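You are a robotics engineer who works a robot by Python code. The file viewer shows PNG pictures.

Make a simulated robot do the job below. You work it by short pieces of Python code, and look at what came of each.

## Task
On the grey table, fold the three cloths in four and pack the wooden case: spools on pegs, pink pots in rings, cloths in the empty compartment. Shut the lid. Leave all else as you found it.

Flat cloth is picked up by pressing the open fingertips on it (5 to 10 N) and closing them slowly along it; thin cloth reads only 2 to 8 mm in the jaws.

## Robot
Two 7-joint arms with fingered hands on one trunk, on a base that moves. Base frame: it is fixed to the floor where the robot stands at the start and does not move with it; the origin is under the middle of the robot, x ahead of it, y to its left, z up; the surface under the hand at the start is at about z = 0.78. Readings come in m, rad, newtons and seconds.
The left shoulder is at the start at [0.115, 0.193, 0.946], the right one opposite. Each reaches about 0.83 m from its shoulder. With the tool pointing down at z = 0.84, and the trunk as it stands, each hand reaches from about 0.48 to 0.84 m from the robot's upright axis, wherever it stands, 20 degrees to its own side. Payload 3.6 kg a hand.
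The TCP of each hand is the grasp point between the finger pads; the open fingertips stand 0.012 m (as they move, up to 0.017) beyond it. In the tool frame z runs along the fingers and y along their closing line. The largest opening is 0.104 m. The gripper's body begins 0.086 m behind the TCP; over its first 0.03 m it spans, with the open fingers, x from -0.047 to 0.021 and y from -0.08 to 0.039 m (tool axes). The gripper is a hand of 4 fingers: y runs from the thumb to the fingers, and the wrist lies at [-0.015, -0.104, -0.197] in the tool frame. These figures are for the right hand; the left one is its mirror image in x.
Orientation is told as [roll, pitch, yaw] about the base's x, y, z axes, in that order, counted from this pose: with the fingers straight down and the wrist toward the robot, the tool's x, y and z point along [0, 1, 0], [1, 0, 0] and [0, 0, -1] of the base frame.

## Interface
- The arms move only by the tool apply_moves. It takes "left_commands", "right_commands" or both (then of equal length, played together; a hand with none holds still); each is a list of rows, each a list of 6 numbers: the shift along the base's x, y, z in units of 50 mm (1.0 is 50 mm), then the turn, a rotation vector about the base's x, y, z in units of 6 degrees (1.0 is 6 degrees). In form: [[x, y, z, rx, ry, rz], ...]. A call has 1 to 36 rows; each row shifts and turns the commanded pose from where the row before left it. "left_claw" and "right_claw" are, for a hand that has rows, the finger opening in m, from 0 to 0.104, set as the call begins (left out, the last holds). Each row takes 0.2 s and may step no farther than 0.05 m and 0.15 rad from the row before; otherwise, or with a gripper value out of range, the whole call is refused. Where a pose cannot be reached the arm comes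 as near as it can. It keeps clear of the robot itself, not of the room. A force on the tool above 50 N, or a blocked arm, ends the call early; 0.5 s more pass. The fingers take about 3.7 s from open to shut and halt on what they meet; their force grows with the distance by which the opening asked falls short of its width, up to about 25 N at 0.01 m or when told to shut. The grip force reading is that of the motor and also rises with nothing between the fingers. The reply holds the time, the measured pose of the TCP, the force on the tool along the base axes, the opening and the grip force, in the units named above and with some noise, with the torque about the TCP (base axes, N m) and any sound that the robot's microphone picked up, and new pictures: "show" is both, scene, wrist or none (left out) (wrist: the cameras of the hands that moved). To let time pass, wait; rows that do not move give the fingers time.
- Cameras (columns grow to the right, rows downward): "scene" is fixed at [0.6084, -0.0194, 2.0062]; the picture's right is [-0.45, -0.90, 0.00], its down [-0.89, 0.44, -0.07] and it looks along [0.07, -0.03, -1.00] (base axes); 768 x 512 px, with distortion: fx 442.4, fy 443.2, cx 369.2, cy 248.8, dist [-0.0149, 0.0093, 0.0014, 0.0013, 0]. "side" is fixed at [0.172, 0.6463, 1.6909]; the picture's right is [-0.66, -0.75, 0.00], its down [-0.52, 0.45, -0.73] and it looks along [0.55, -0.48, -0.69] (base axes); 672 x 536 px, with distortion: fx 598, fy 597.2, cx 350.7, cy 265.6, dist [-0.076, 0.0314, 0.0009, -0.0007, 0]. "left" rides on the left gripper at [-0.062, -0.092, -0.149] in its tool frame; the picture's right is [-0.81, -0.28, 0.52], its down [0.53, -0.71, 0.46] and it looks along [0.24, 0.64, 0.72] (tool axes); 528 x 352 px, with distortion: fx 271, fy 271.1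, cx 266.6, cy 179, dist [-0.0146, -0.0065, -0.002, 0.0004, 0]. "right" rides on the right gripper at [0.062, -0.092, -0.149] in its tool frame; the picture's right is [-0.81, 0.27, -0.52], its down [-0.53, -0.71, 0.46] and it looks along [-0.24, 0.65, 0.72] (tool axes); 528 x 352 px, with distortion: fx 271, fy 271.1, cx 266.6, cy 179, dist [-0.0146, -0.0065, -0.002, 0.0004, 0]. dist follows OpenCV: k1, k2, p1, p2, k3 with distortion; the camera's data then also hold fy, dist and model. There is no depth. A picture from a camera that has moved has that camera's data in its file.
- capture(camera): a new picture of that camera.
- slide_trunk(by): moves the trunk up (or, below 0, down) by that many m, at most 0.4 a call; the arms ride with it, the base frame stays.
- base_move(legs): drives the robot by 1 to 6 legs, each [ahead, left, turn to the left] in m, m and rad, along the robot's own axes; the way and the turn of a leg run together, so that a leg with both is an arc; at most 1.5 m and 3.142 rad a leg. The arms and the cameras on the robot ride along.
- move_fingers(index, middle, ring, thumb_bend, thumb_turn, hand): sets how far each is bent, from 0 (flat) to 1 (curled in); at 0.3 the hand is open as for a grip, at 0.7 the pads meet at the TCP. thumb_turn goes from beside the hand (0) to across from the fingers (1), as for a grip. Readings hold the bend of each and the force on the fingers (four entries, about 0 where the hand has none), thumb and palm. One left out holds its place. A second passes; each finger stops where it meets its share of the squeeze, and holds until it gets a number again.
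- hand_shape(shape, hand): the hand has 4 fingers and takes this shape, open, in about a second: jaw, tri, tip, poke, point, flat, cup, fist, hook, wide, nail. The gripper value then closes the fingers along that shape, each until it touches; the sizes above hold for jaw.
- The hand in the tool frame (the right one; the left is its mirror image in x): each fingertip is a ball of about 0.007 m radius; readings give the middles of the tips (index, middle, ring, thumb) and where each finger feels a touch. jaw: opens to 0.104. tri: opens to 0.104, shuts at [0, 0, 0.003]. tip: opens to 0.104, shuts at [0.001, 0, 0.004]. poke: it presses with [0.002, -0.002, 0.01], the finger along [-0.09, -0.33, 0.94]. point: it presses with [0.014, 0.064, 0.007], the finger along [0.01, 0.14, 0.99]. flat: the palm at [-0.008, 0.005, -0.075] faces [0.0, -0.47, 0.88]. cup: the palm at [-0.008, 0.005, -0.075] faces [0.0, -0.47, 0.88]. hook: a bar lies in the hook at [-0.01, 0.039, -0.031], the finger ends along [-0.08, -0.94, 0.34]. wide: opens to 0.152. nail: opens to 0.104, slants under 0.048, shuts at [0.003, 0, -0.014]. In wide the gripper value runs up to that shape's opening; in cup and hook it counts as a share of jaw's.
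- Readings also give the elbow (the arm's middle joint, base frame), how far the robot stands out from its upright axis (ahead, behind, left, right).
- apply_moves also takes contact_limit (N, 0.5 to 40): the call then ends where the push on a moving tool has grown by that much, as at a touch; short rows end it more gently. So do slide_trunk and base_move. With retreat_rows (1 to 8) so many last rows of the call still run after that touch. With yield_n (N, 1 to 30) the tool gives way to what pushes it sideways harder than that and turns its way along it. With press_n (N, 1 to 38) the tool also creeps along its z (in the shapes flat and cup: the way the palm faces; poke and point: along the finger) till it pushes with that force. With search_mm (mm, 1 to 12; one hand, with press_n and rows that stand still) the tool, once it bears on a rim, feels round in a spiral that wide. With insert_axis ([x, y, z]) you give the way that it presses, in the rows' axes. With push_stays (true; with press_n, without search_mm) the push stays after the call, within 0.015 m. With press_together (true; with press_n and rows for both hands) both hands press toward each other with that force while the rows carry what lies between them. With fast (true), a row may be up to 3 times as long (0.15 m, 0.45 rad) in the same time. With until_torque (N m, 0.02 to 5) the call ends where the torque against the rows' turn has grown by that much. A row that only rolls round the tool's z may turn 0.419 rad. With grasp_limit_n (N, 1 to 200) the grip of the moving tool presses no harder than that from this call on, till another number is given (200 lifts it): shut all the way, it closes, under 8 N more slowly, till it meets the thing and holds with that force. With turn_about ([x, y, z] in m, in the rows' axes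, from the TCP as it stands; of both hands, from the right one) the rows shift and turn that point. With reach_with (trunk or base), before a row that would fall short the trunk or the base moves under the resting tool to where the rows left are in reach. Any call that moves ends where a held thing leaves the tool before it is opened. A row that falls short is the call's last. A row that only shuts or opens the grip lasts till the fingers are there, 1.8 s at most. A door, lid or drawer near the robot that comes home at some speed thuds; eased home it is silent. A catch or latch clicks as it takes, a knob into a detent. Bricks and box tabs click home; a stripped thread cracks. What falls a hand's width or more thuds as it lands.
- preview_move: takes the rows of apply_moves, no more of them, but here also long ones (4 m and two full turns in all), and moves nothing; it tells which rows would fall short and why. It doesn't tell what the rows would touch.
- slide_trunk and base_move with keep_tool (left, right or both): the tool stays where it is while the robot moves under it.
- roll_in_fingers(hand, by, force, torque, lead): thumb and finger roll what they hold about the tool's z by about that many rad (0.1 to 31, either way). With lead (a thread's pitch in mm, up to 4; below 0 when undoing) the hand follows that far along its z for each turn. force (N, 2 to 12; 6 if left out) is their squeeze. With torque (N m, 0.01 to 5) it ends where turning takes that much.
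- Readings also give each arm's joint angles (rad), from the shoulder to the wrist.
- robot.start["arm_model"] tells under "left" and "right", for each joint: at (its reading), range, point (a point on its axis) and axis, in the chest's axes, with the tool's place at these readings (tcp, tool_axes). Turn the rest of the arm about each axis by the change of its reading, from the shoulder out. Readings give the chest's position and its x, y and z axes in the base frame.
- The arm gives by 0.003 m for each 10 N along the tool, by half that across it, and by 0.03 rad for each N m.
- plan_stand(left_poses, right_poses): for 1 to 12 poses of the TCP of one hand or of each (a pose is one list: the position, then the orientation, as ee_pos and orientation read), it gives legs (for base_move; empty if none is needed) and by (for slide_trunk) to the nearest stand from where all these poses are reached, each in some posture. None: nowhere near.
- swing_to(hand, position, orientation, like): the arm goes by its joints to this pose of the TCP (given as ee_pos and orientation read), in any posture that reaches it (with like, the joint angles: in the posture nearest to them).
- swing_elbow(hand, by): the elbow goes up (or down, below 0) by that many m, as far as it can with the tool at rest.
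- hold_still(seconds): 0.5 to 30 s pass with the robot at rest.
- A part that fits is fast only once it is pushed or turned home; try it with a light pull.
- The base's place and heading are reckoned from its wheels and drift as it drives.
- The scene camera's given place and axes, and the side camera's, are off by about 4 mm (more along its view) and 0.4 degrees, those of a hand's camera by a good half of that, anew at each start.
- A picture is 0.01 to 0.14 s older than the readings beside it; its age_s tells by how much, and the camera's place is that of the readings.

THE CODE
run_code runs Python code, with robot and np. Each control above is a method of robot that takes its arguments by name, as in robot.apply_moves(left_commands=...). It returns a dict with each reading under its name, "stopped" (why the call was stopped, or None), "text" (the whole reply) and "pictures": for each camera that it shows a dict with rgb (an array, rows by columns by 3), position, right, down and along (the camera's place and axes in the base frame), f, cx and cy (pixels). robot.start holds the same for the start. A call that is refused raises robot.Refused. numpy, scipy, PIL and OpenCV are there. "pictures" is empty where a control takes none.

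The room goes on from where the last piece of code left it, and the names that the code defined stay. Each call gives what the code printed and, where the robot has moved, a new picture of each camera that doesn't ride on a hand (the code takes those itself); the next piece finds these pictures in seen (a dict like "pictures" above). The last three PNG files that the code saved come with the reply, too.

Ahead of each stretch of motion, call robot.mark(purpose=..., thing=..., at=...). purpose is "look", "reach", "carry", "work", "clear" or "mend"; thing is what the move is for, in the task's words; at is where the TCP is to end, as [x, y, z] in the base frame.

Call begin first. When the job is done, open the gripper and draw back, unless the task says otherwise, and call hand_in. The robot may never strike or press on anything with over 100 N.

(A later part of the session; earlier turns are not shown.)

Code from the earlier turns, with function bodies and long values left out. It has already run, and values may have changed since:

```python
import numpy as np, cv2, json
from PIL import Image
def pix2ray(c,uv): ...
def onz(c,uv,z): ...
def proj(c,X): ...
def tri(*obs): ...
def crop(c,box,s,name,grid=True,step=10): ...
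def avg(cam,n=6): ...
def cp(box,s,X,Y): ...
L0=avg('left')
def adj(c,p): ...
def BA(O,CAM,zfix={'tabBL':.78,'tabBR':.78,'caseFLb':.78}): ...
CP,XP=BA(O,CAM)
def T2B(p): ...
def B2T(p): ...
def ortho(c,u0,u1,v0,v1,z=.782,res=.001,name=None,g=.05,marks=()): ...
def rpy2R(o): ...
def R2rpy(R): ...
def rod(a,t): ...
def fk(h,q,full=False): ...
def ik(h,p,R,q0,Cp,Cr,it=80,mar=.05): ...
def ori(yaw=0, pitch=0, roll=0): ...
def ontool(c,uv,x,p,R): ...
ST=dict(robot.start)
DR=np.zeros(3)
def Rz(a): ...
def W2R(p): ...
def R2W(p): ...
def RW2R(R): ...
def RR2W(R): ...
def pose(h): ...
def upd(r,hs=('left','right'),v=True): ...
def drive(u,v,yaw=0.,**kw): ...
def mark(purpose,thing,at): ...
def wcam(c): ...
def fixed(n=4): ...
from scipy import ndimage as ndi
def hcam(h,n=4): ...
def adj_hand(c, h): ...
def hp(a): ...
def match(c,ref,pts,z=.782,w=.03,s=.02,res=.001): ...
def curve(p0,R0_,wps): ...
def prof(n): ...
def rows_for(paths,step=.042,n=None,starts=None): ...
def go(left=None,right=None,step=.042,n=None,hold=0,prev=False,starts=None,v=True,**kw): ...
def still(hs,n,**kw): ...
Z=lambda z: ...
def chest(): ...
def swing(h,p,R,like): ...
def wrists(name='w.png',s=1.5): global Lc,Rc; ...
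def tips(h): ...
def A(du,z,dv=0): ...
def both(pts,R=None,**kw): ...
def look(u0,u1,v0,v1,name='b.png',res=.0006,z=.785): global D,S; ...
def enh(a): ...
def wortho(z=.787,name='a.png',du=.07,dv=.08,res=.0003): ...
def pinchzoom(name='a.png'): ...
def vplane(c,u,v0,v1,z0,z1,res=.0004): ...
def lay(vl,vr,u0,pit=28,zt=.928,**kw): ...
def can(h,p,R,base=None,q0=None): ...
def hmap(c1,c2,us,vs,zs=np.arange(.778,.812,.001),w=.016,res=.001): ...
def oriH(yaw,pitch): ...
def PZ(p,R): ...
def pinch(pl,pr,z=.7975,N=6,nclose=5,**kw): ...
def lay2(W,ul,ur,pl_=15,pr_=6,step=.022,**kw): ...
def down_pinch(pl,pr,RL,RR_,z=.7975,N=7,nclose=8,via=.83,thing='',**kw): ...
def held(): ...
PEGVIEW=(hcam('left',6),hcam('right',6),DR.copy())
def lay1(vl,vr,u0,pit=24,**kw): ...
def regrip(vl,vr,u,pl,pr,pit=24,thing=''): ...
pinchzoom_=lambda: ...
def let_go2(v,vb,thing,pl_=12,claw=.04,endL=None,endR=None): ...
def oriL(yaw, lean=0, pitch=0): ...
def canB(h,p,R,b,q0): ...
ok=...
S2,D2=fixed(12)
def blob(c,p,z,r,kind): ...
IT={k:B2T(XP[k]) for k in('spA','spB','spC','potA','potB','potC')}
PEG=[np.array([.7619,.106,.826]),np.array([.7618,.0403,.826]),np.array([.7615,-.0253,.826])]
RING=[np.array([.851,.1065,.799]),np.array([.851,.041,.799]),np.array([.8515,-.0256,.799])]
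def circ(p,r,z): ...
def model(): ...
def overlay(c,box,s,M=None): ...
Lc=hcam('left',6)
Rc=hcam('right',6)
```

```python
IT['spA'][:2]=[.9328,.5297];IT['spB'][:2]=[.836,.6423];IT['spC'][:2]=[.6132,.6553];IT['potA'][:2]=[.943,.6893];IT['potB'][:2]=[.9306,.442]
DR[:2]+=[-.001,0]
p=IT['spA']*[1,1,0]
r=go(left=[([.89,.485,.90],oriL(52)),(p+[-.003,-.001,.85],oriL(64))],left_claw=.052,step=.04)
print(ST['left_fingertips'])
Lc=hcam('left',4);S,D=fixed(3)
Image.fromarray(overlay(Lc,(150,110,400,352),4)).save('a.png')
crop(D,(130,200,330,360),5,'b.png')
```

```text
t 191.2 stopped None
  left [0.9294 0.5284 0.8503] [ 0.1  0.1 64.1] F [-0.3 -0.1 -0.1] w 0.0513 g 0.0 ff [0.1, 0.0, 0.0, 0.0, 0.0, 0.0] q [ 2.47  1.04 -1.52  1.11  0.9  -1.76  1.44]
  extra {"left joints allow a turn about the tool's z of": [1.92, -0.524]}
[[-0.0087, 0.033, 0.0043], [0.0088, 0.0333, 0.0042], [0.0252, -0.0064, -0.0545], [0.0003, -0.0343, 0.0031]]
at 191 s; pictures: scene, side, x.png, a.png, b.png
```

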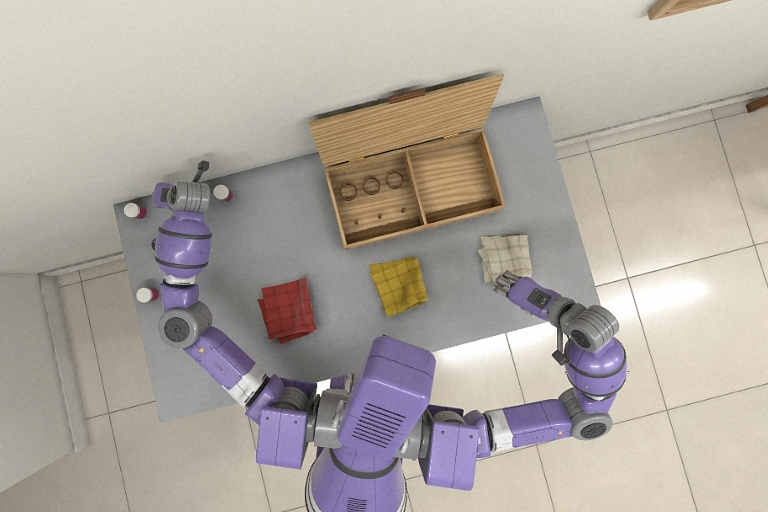

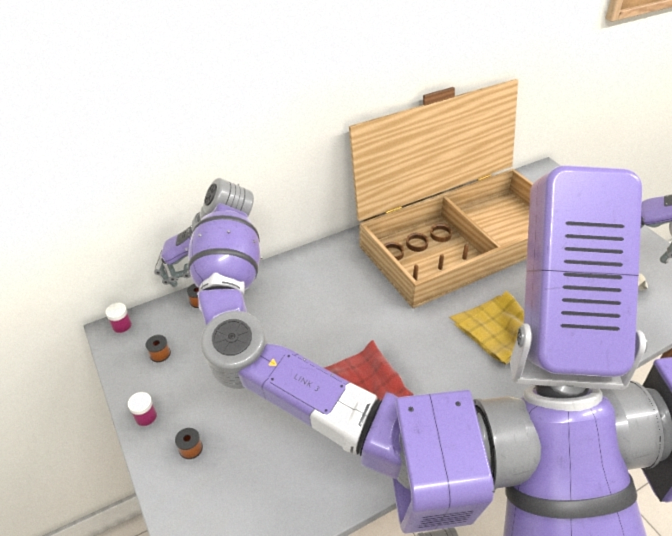

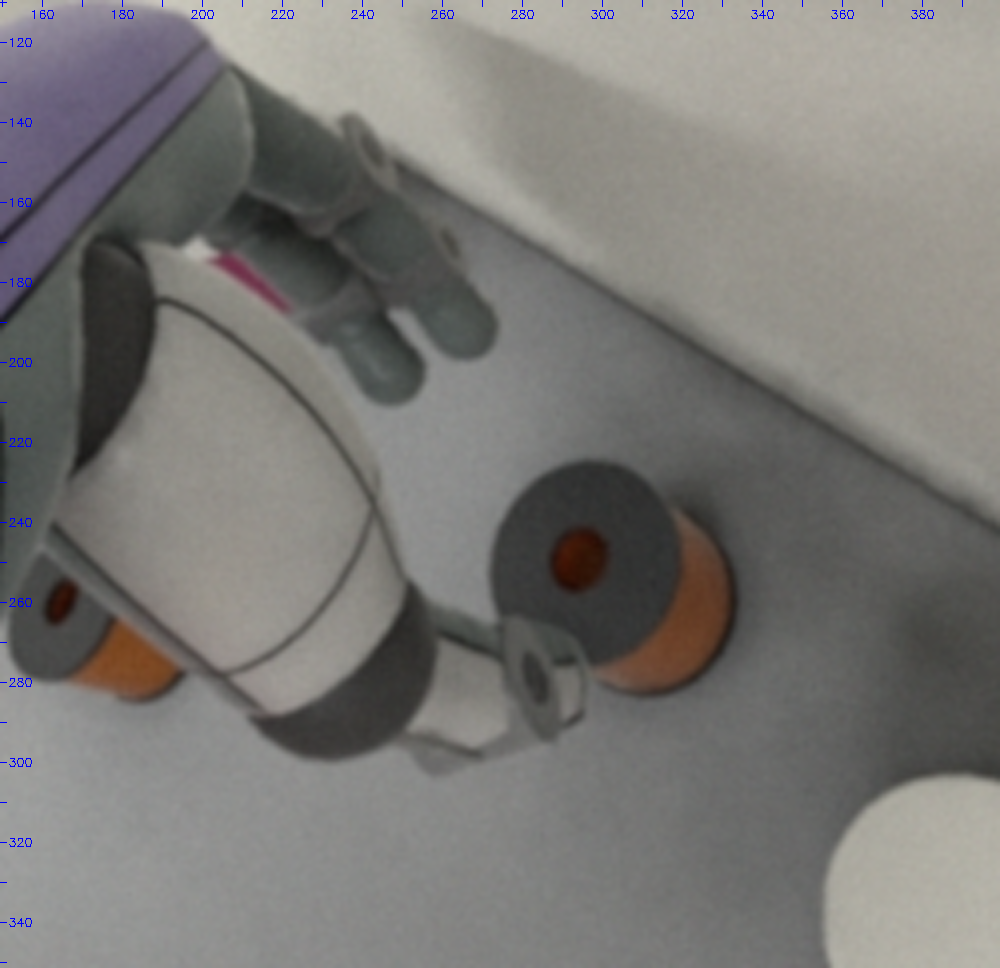

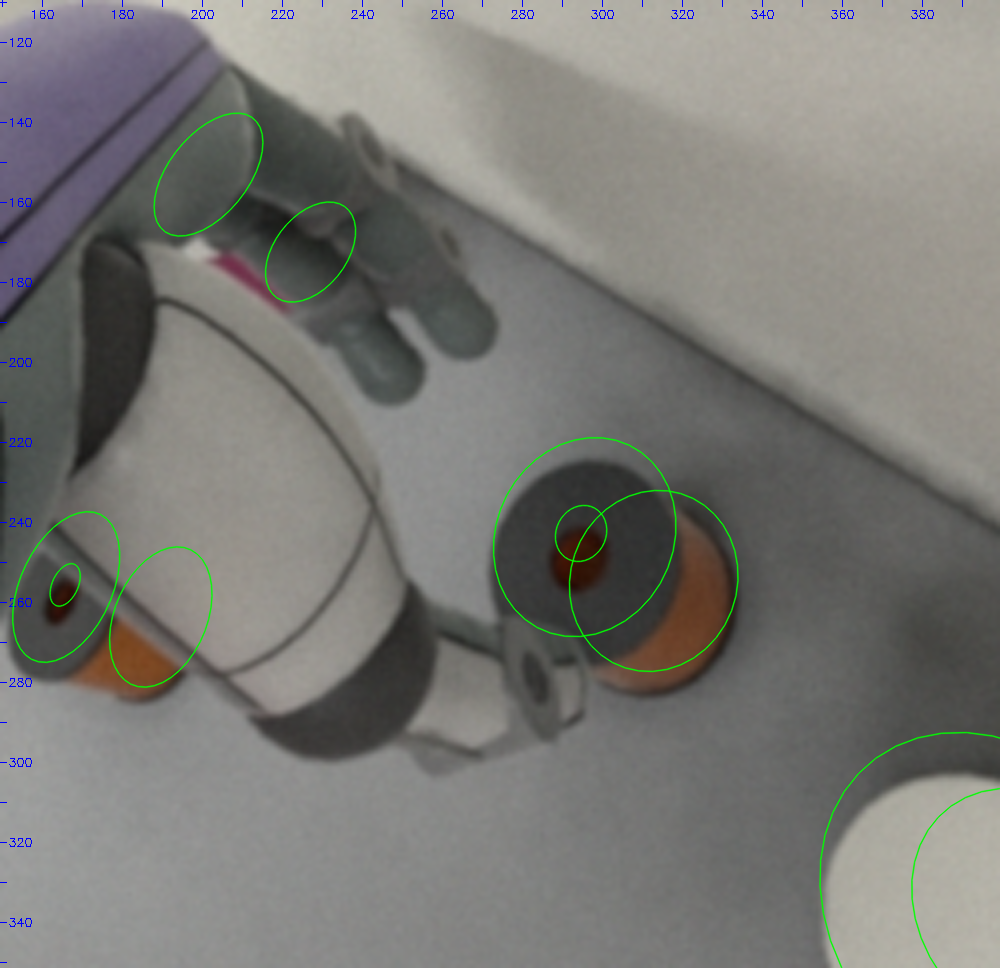

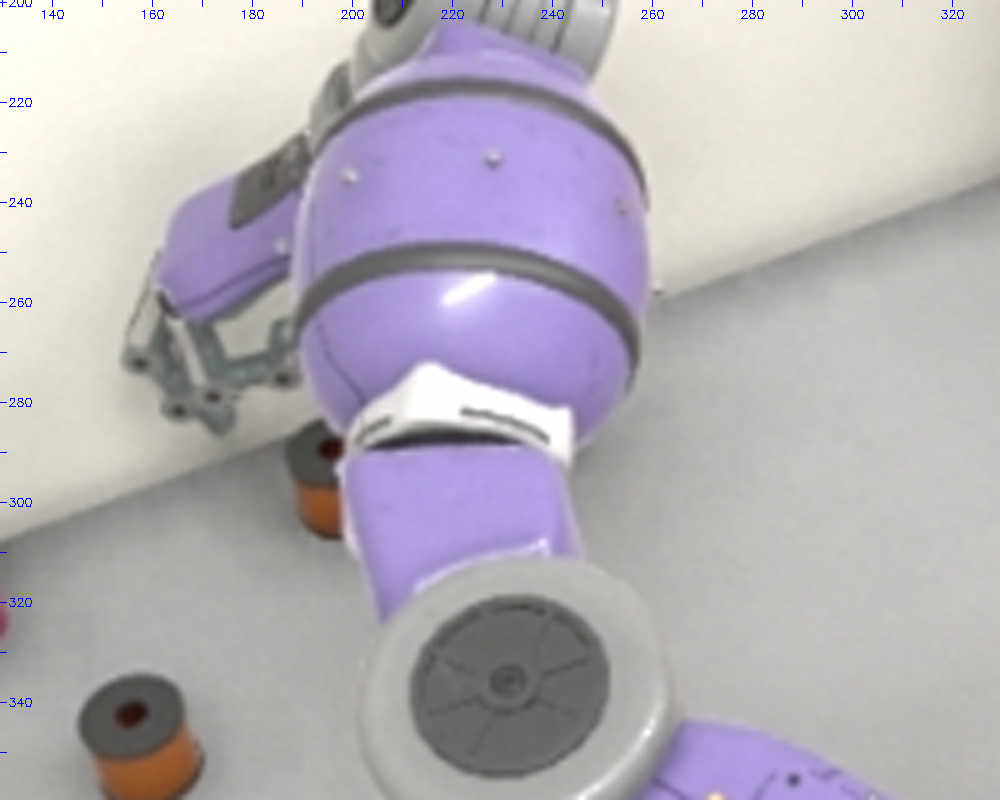

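```python
tp=tips('left')
print('tips pred',proj(Lc,T2B(tp[[0,1,3]])).round(1))
for n,uv,z in(('spA',cp((150,110),4,579,560),.814),('spB',cp((150,110),4,61,601),.814)): print(n,B2T(onz(Lc,uv,z)).round(4),IT[n].round(4))
print('spA bottom',B2T(onz(Lc,cp((150,110),4,650,697),.78)).round(4))
raw=robot.capture(camera='left')['pictures']['left']
p_,R_=np.array(ST['left_ee_pos']),rpy2R(ST['left_orientation'])
print('cam in tool',(R_.T@(raw['position']-p_)).round(4),(R_.T@np.array([raw['right'],raw['down'],raw['along']]).T).T.round(4))
print(ST['robot x, y, heading'],robot.capture(camera='left').keys())
M=[np.array([t+[.007*np.cos(a),.007*np.sin(a),0] for a in np.linspace(0,6.3,30)]) for t in tp[[0,1,3]]]
a=overlay(Lc,(225,165,305,305),8,M)
for q in proj(Lc,T2B(tp[[0,1,3]])): cv2.drawMarker(a,tuple(((q-[225,165]+.5)*8).astype(int).tolist()),(255,0,0),cv2.MARKER_CROSS,12,1)
Image.fromarray(a).save('a.png')
Image.fromarray(overlay(Lc,(300,200,528,352),4)).save('b.png')
```

```text
tips pred [[269.1 192.1]
 [250.4 203.6]
 [287.2 282.5]]
spA [0.9287 0.5264 0.814 ] [0.9328 0.5297 0.8139]
spB [0.8328 0.6394 0.814 ] [0.836  0.6423 0.8138]
spA bottom [0.9139 0.5139 0.78  ]
cam in tool [-0.0614 -0.0911 -0.1491] [[-0.8106 -0.2752  0.5169]
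 [ 0.5329 -0.7125  0.4563]
 [ 0.2428  0.6454  0.7242]]
[0.2026, 0.2017, -0.599] dict_keys(['stopped', 'text', 'taken', 'pictures'])
at 191 s; pictures: a.png, x.png, b.png
```

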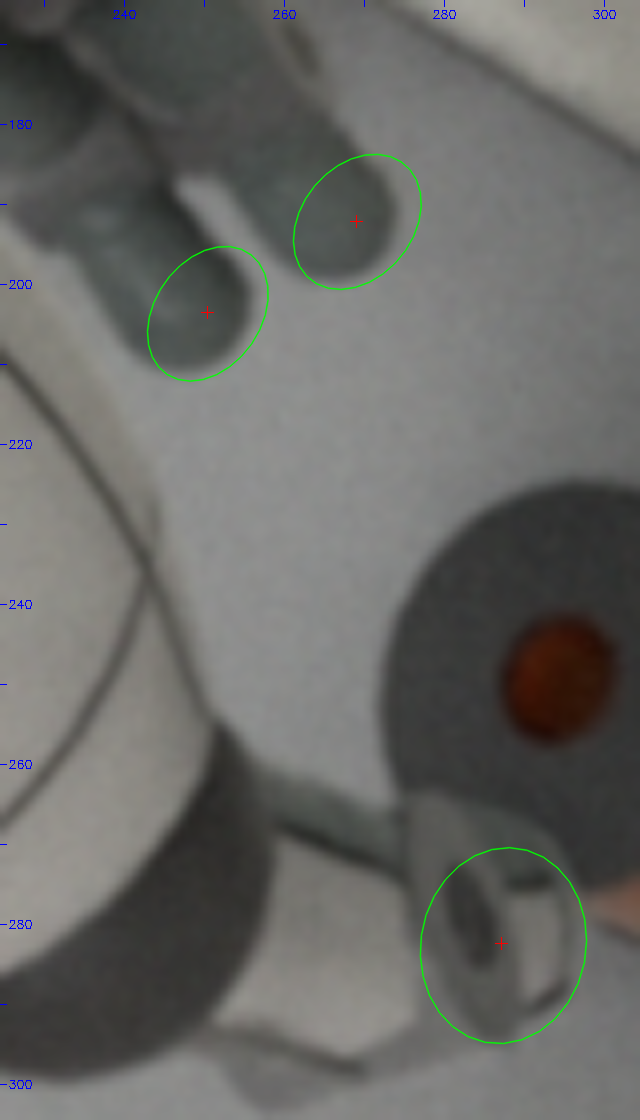

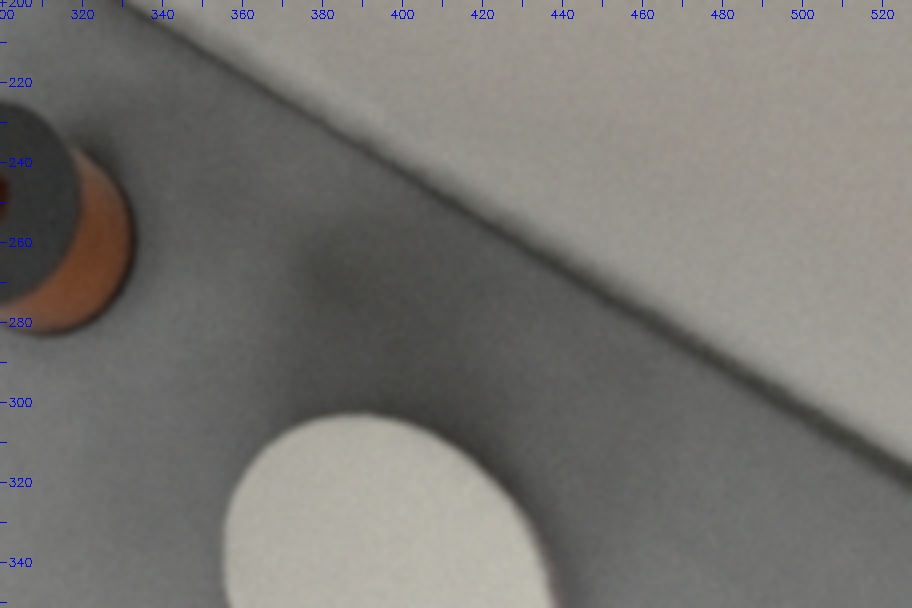

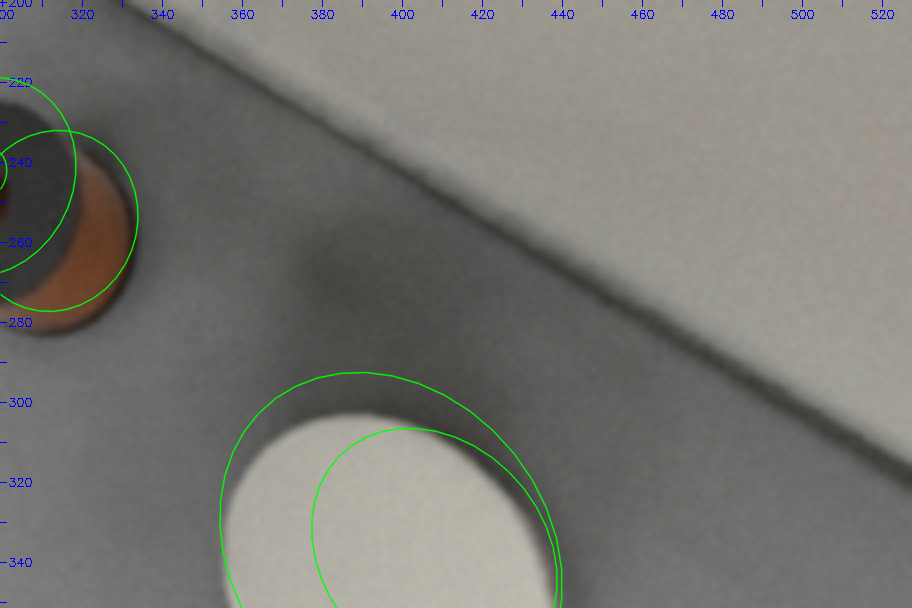

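```python
DR[:2]+=[-.0035,-.0035]
def overlay(c,box,s,M=None):
    a=crop(c,box,s,'/tmp/x.bmp')
    for L in (model() if M is None else M):
        X=T2B(L);d=X-c['position']
        if (d@c['along']/np.linalg.norm(d,axis=1)).min()<.5: continue
        p=(proj(c,X)-box[:2]+.5)*s-.5
        cv2.polylines(a,[(p*16).astype(np.int32)],False,(0,255,0),1,cv2.LINE_AA,4)
    return a
p=IT['spA']*[1,1,0]
mark('reach','spool',p+Z(.805))
r=go(left=[p+Z(.84),p+Z(.805)],step=.02)
if not r['stopped'] and np.linalg.norm(ST['left_contact_force'])<3:
    r=still(('left',),4,left_claw=0.,grasp_limit_n=9)
print(ST['left_fingertips'],r.get('left_touch'))
Lc=hcam('left',4)
Image.fromarray(overlay(Lc,(200,140,360,310),6)).save('a.png')
```

```text
t 192.5 stopped None
  left [0.9331 0.5301 0.805 ] [ 0.   0.1 64.1] F [-0.2  0.2 -0.1] w 0.0513 g 0.1 ff [0.1, 0.0, 0.0, 0.0, 0.0, 0.0] q [ 2.41  1.07 -1.58  1.16  0.94 -1.69  1.52]
  extra {"left joints allow a turn about the tool's z of": [2.094, -0.698]}
t 195.0 stopped None
  left [0.9331 0.5302 0.8049] [ 0.   0.1 64.1] F [-0.2  0.2 -0.1] w 0.0308 g 8.1 ff [3.6, 3.1, 0.1, 0.0, 6.5, 0.1] q [ 2.41  1.07 -1.58  1.16  0.94 -1.69  1.52]
  extra {'left_mean force': [-0.22, 0.19, -0.18], 'left_touch': [[-0.0068, 0.0144, 0.0037], [0.007, 0.0131, 0.0036], None, [-0.0005, -0.024, 0.0027]], 'right_mean force': [0.06, -0.06, -0.41], "left joints allow a turn about the tool's z of": [2.094, -0.698]}
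[[-0.0088, 0.0185, 0.0041], [0.0089, 0.0181, 0.004], [0.0247, -0.0058, -0.0648], [0.0002, -0.0286, 0.0029]] [[-0.0068, 0.0144, 0.0037], [0.007, 0.0131, 0.0036], None, [-0.0005, -0.024, 0.0027]]
at 195 s; pictures: scene, side, a.png
```

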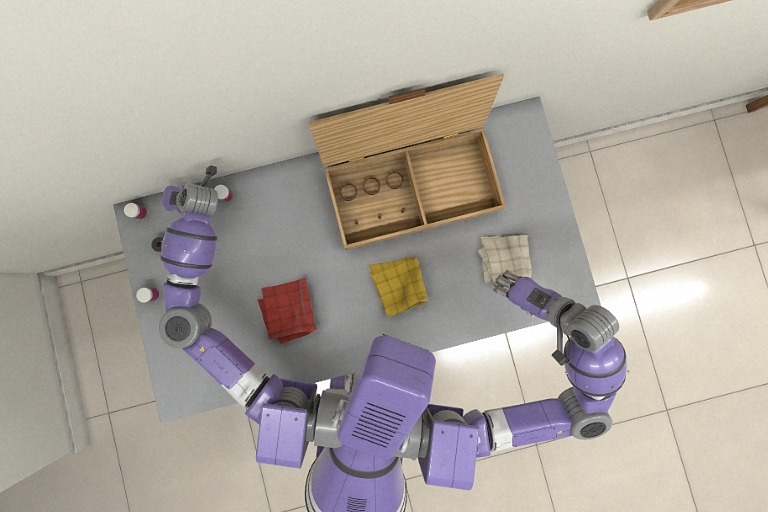

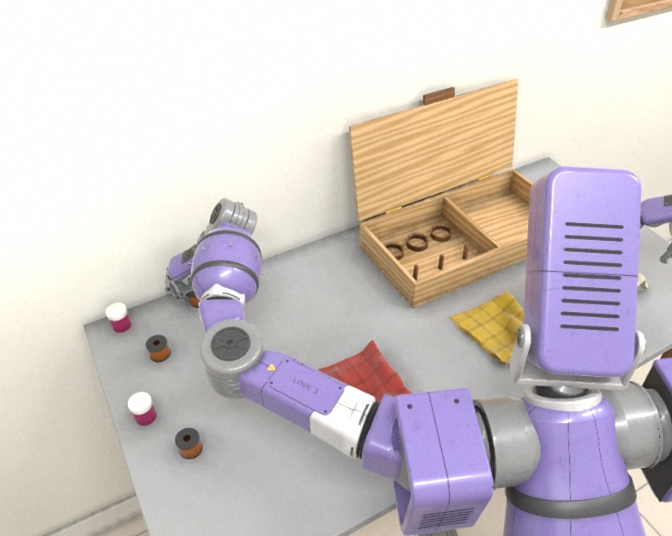

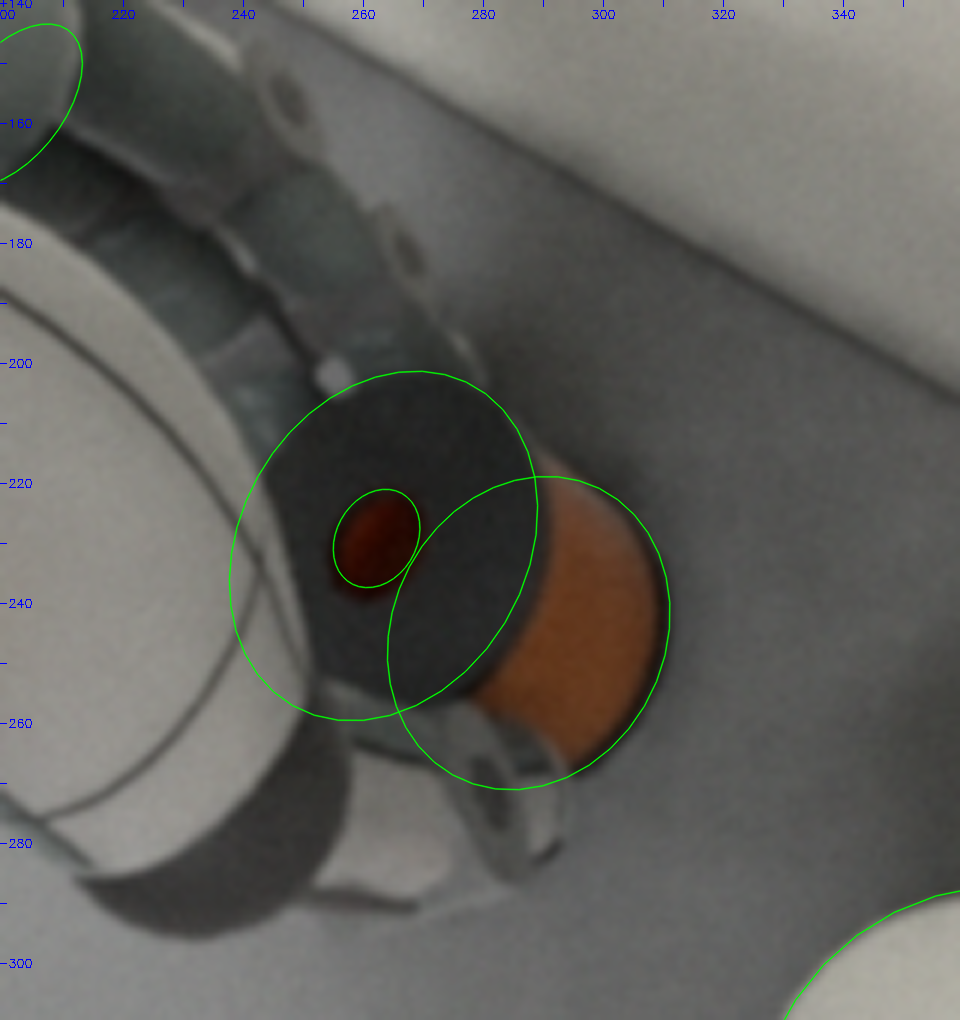

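```python
VIEWS=[]
def view(tag):
    global Lc
    Lc=hcam('left',5);VIEWS.append((tag,Lc,pose('left'),DR.copy(),np.array(ST['left_fingertips'])));return Lc
view('spA gripped')
mark('carry','spool',PEG[2]*[1,1,0]+Z(.813))
pg=PEG[2]*[1,1,0]
r=go(left=[(p+[-.004,0,.86],oriL(62)),([.85,.36,.91],oriL(32)),([.77,.06,.905],oriL(-3)),(pg+[.002,0,.885],oriL(-10))],step=.045,hold=1)
view('peg3 hover')
def inhand(c,zt,r=.0195,h=.034,off=(0,0)):
    p,R=pose('left');q=p+R@[off[0],off[1],0];return [circ(q,r,p[2]+zt),circ(q,r,p[2]+zt-h),circ(q,.006,p[2]+zt)]
Image.fromarray(overlay(Lc,(200,140,420,352),5,model()+inhand(Lc,.009))).save('a.png');print(ST['left_fingertips'])
```

```text
t 198.9 stopped None
  left [ 0.7639 -0.0255  0.8846] [  0.2   0.1 -10. ] F [-0.5 -0.1 -1.2] w 0.031 g 8.8 ff [4.4, 3.7, 0.0, 0.1, 8.0, 0.0] q [ 2.52  0.19 -1.46  1.35  1.13 -1.63  1.32]
  extra {'left_touch': [[-0.0077, 0.0135, 0.0037], [0.0068, 0.0119, 0.0048], None, [-0.0007, -0.0237, 0.0033]], "left joints allow a turn about the tool's z of": [1.92, -1.047]}
[[-0.0088, 0.0185, 0.0041], [0.0071, 0.018, 0.0047], [0.0241, -0.004, -0.0656], [0.0002, -0.0286, 0.0029]]
at 199 s; pictures: scene, side, a.png
```

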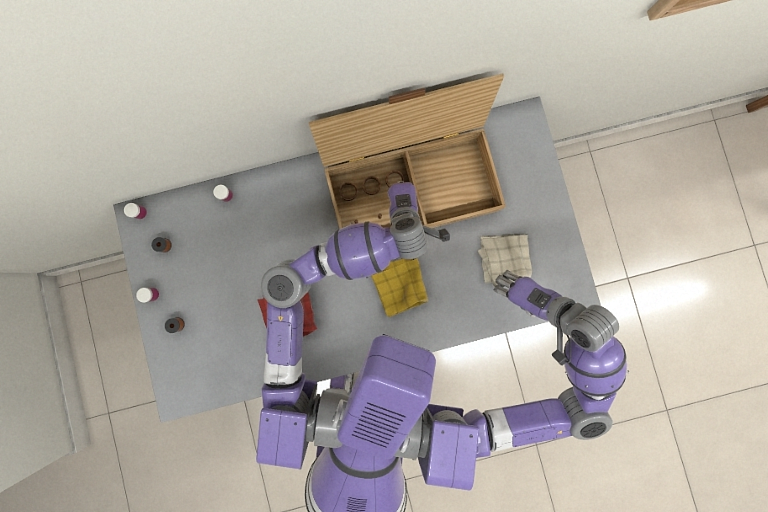

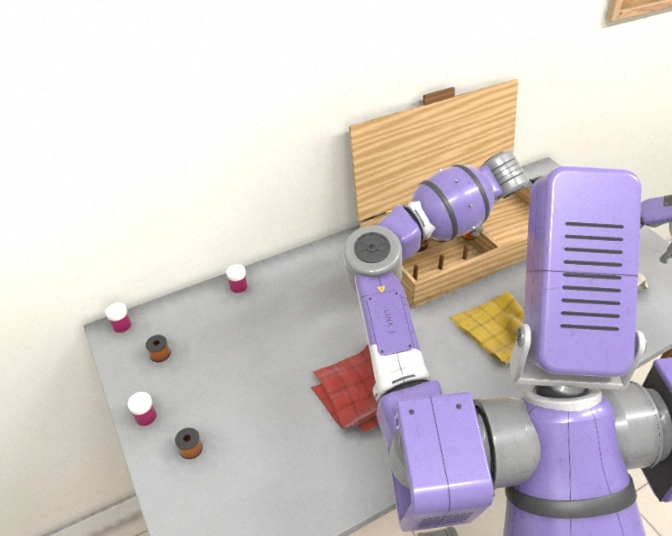

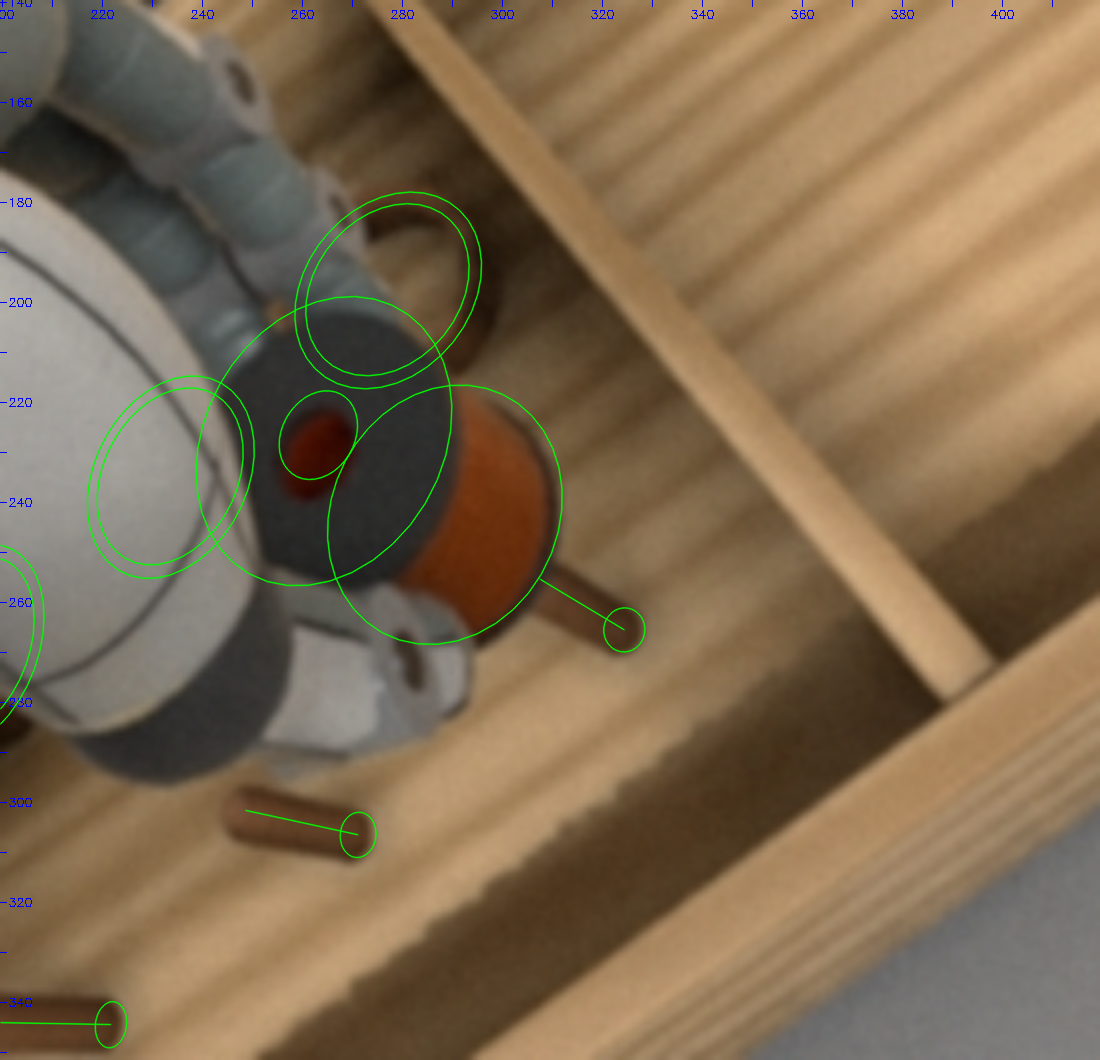

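```python
cs=[robot.capture(camera='left')['pictures']['left'] for i in range(8)]
print(np.array([R2W(c['position']) for c in cs]).round(4));print(np.array([c['along'] for c in cs]).round(4))
p_,R_=np.array(ST['left_ee_pos']),rpy2R(ST['left_orientation'])
print('cam in tool',(R_.T@(cs[-1]['position']-p_)).round(4),(R_.T@np.array([cs[-1][k] for k in('right','down','along')]).T).T.round(4))
p0,R0_=np.array(robot.start['left_ee_pos']),rpy2R(robot.start['left_orientation'])
print('start',(R0_.T@(L0['position']-p0)).round(4),(R0_.T@np.array([L0[k] for k in('right','down','along')]).T).T.round(4))
print(ST['text'][:400])
crop(enh(Lc['rgb']),(235,190,345,320),9,'a.png')
```

```text
[[ 0.663  -0.0698  1.0338]
 [ 0.663  -0.0698  1.0338]
 [ 0.663  -0.0698  1.0338]
 [ 0.663  -0.0698  1.0338]
 [ 0.663  -0.0698  1.0338]
 [ 0.663  -0.0698  1.0338]
 [ 0.663  -0.0698  1.0338]
 [ 0.663  -0.0698  1.0338]]
[[ 0.6893 -0.011  -0.7244]
 [ 0.6893 -0.011  -0.7244]
 [ 0.6893 -0.011  -0.7244]
 [ 0.6893 -0.011  -0.7244]
 [ 0.6893 -0.011  -0.7244]
 [ 0.6893 -0.011  -0.7244]
 [ 0.6893 -0.011  -0.7244]
 [ 0.6893 -0.011  -0.7244]]
cam in tool [-0.0607 -0.092  -0.1492] [[-0.8093 -0.2753  0.5189]
 [ 0.534  -0.7127  0.4548]
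 [ 0.2446  0.6452  0.7238]]
start [-0.0606 -0.0918 -0.1493] [[-0.81   -0.2753  0.5178]
 [ 0.5335 -0.7128  0.4554]
 [ 0.2437  0.6451  0.7242]]
clock: 198.9
left_ee_pos: [0.7338, -0.1821, 0.8846]
left_orientation: [0.003, 0.002, -0.382]
left_contact_force: [-0.5, 0.0, -1.2]
left_moment: [0.0, -0.07, 0.03]
left_width: 0.031
left_gripper_force: 8.8
left_shape: tri
left_bend: [0.61, 0.61, 1.0, 0.55, 1.0]
left_finger forces: [4.4, 3.7, 0.0, 0.1, 8.0, 0.0]
left_fingertips: [[-0.0088, 0.0185, 0.0041], [0.0071, 0.018, 0.0047], [0.0241, -0.004, -
at 199 s; pictures: a.png
```

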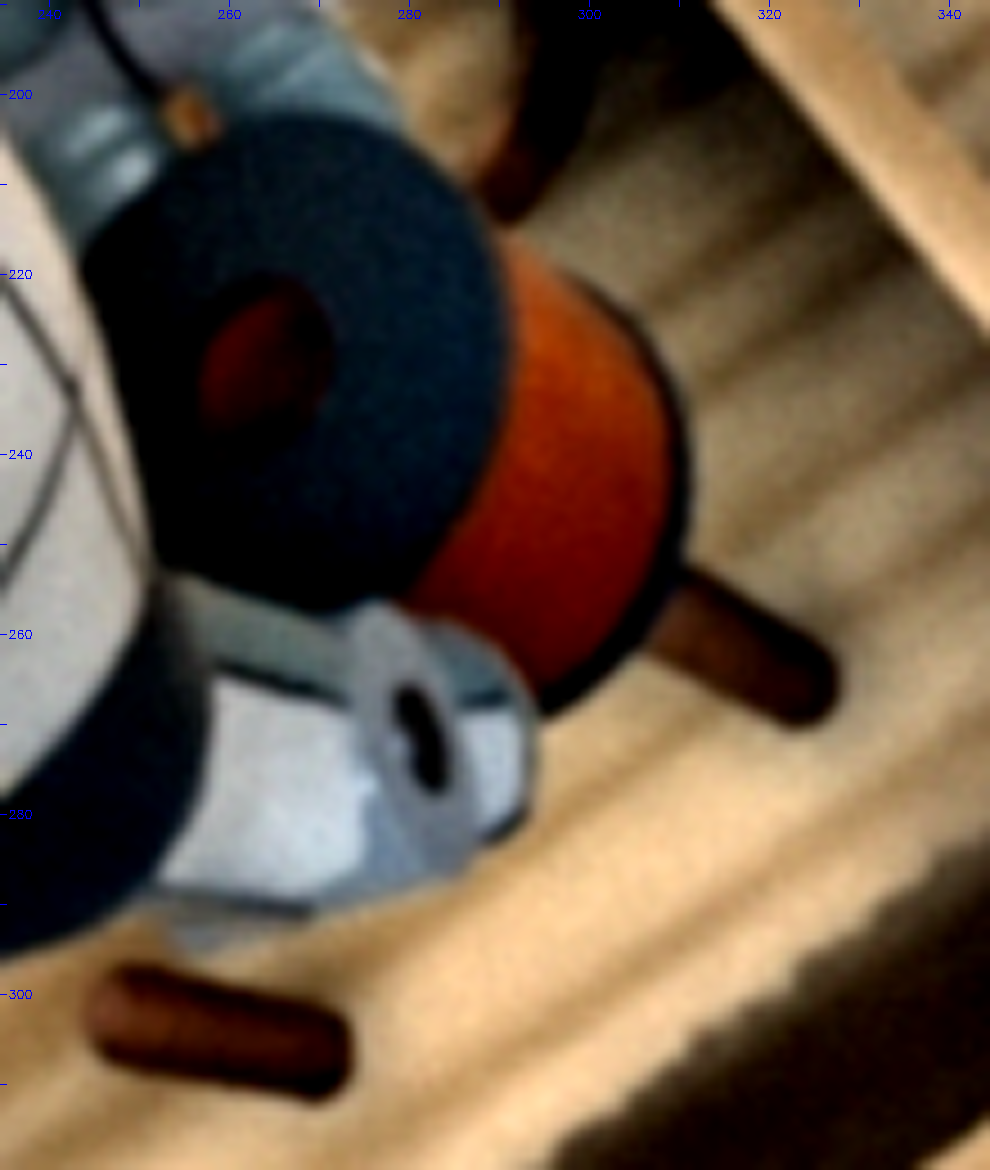

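```python
p,R=pose('left')
sp=B2T(onz(Lc,[263,230.5],p[2]+.009));print('spool',sp.round(4),'tool',(R.T@(sp-p)).round(4))
sb=B2T(onz(Lc,[287.3,244.5],p[2]-.025));print('spool bottom (rough)',sb.round(4))
for n,uv,z in(('peg3 base',[322.8,265.6],.788),('peg2 base',[268.8,306.8],.788),('peg2 tip',[245.5,301.6],.826),('peg1 base',[220.5,344.6],.788)): print(n,B2T(onz(Lc,uv,z)).round(4))
M=[circ(sp,.0195,sp[2]),circ(sp,.0195,sp[2]-.034),circ(sp,.006,sp[2])]
for q in PEG: M+=[circ(q,.005,.788),circ(q,.005,.82)]
Image.fromarray(overlay(Lc,(235,190,345,320),9,M)).save('a.png')
```

```text
spool [ 0.7614 -0.0241  0.8936] tool [ 0.0009 -0.0027 -0.009 ]
spool bottom (rough) [ 0.7619 -0.0242  0.8596]
peg3 base [ 0.7623 -0.024   0.788 ]
peg2 base [0.7629 0.0426 0.788 ]
peg2 tip [0.7635 0.0431 0.826 ]
peg1 base [0.7625 0.1073 0.788 ]
at 199 s; pictures: a.png
```

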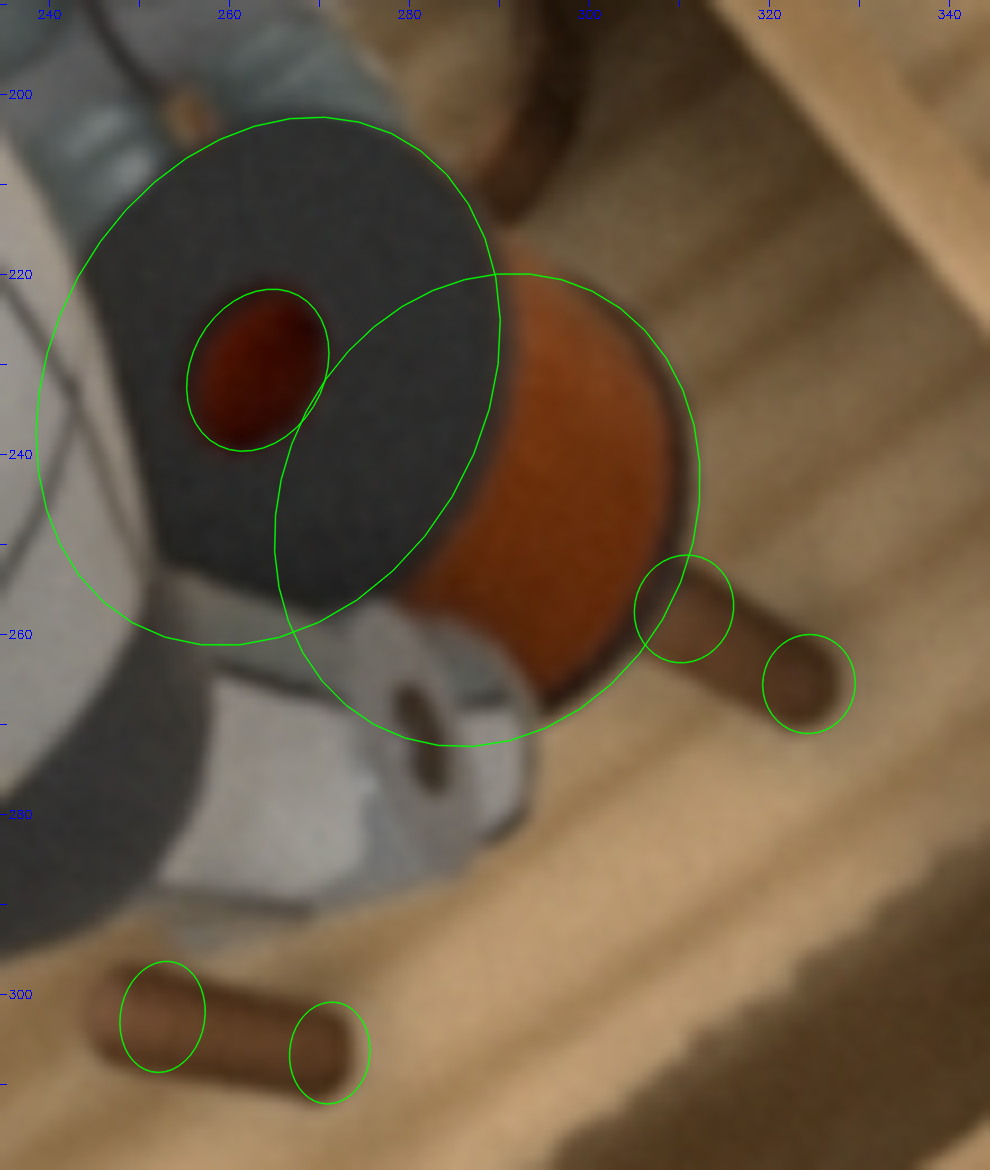

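```python
print(pose('left'))
```

```text
(array([ 0.76388583, -0.02550011,  0.8846    ]), array([[ 0.17320318,  0.98488505, -0.00145017],
       [ 0.98488154, -0.17319771,  0.00330105],
       [ 0.00299999, -0.002     , -0.9999935 ]]))
at 199 s; pictures: none, as the robot has not moved
```

```python
view('spA_hover2')
p,R=pose('left')
M=model()+inhand(Lc,0.009,off=(0.001,-0.003))
a=overlay(Lc,np.array([100,60,400,300]),3.5,M)
from PIL import Image
Image.fromarray(a).save('a.png')
Image.fromarray(Lc['rgb']).save('b.png')
print(ST['left_width'],ST['left_fingertips'], tips('left').round(4))
```

```text
0.031 [[-0.0088, 0.0185, 0.0041], [0.0071, 0.018, 0.0047], [0.0241, -0.004, -0.0656], [0.0002, -0.0286, 0.0029]] [[ 0.7806 -0.0374  0.8804]
 [ 0.7828 -0.0216  0.8799]
 [ 0.7642 -0.0013  0.9503]
 [ 0.7357 -0.0203  0.8818]]
at 199 s; pictures: a.png, b.png
```

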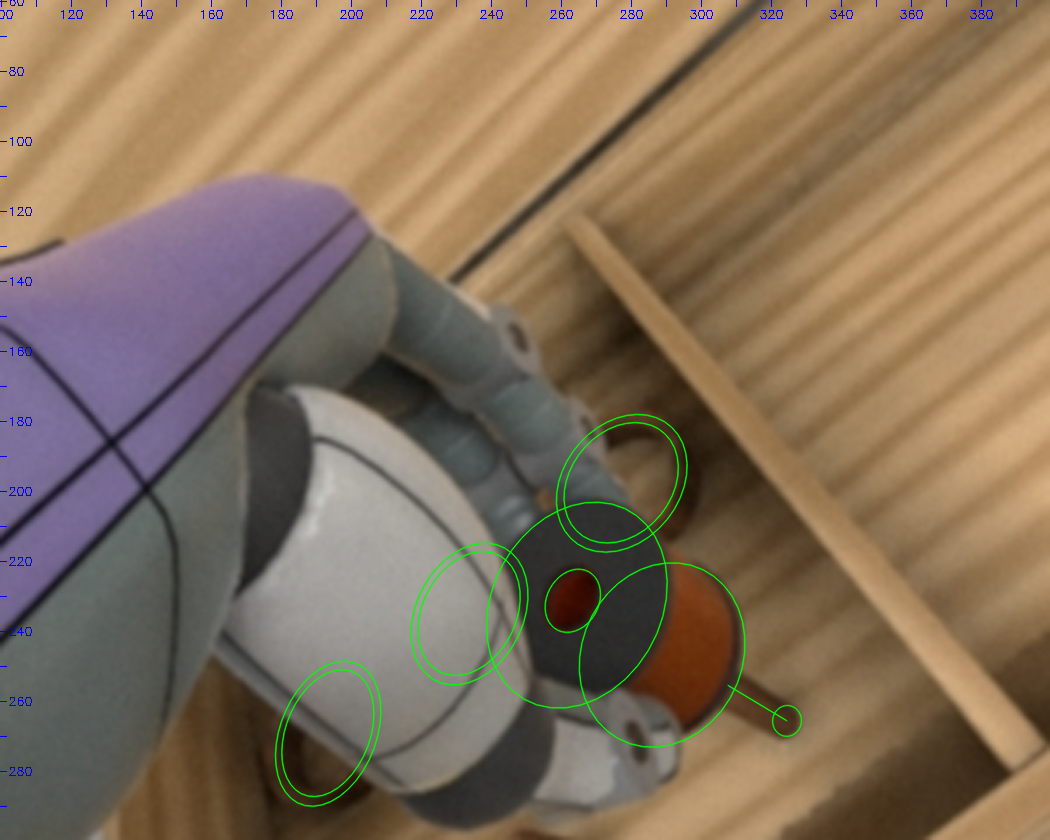

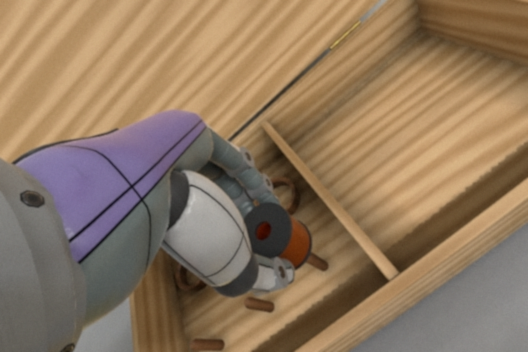

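```python
R=oriL(-10)
tg=np.array([0.7648,-0.0254,0.812])
mark('carry','spool',tg)
r=go(left=[(np.array([0.7648,-0.0254,0.862]),R),(tg,R)],step=.006,contact_limit=6)
view('spA_seat')
M=model()+inhand(Lc,0.009,off=(0.001,-0.003))
Image.fromarray(overlay(Lc,np.array([150,100,400,340]),3.5,M)).save('a.png')
```

```text
t 202.4 stopped None
  left [ 0.7646 -0.0253  0.8128] [ -0.4   0.  -10. ] F [-0.6  0.2  1.3] w 0.0301 g 8.8 ff [4.0, 3.7, 0.1, 0.1, 8.0, 0.1] q [ 2.39  0.22 -1.51  1.44  1.02 -1.57  1.42]
  extra {'left_touch': [[-0.0085, 0.0134, 0.0039], [0.0073, 0.0131, 0.0042], None, [-0.0012, -0.0233, 0.0027]], "left joints allow a turn about the tool's z of": [2.094, -1.047]}
at 202 s; pictures: scene, side, a.png
```

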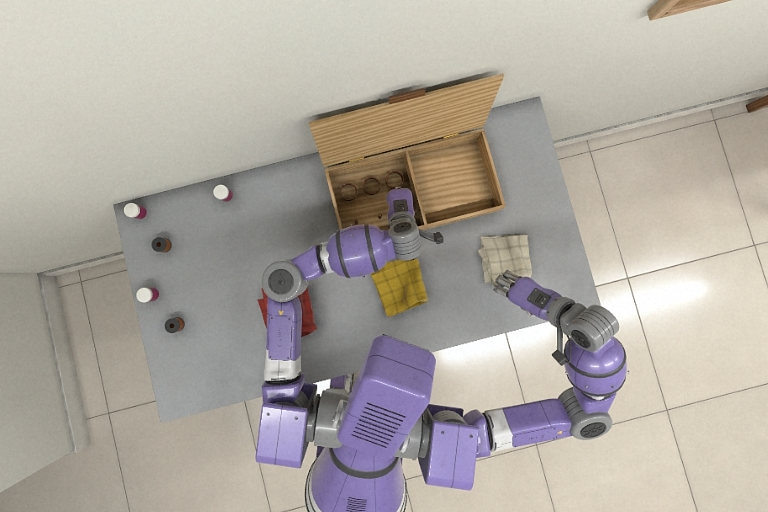

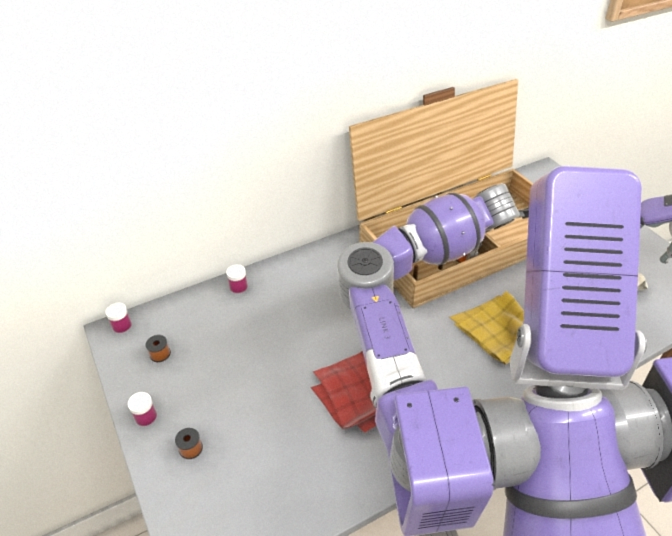

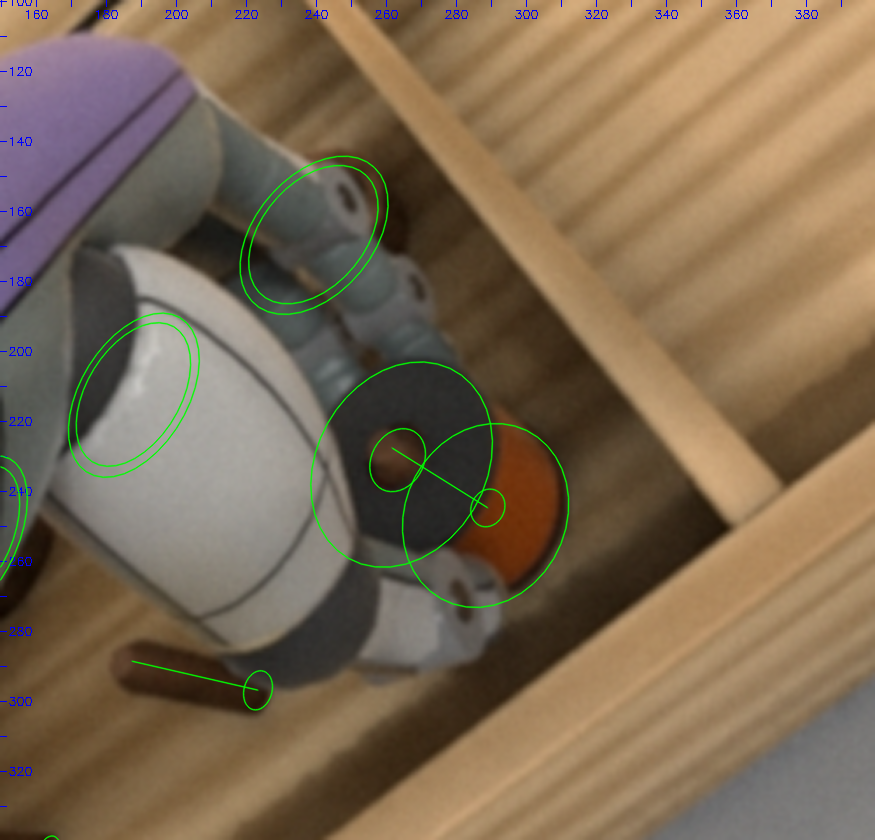

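```python
R=oriL(-10)
p,_=pose('left')
mark('clear','spool',[p[0],p[1],0.90])
still(('left',),3,left_claw=0.048)
print(IT)
B=IT['spB']
RB=oriL(35)
tg=np.array([B[0],B[1],0.85])
W=[(np.array([p[0],p[1],0.87]),R),(np.array([p[0]+.003,p[1]+.05,0.915]),oriL(-7)),(np.array([0.81,0.45,0.915]),oriL(22)),(np.array([B[0]-.002,B[1]-.02,0.885]),RB),(tg,RB)]
go(left=W,prev=True)
```

```text
t 204.0 stopped None
  left [ 0.7646 -0.0251  0.8119] [ -0.3   0.  -10. ] F [-0.3 -0.1  0. ] w 0.0481 g 0.1 ff [0.0, 0.0, 0.0, 0.0, 0.0, 0.1] q [ 2.38  0.22 -1.51  1.44  1.02 -1.57  1.41]
  extra {'left_mean force': [-0.33, 0.12, 0.48], 'right_mean force': [0.1, 0.17, -0.25], "left joints allow a turn about the tool's z of": [2.094, -1.047]}
{'spA': array([0.9328    , 0.5297    , 0.81392093]), 'spB': array([0.836     , 0.6423    , 0.81375374]), 'spC': array([0.6132   , 0.6553   , 0.8137021]), 'potA': array([0.943     , 0.6893    , 0.82717179]), 'potB': array([0.9306    , 0.442     , 0.82721004]), 'potC': array([0.71071578, 0.70452493, 0.82718526])}
21 every row is in reach
left fingertips at the last pose, as now bent (base frame): [[0.973, 0.461, 0.846], [0.966, 0.477, 0.846], [0.925, 0.477, 0.906], [0.912, 0.444, 0.847]]
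at 204 s; pictures: scene, side
```

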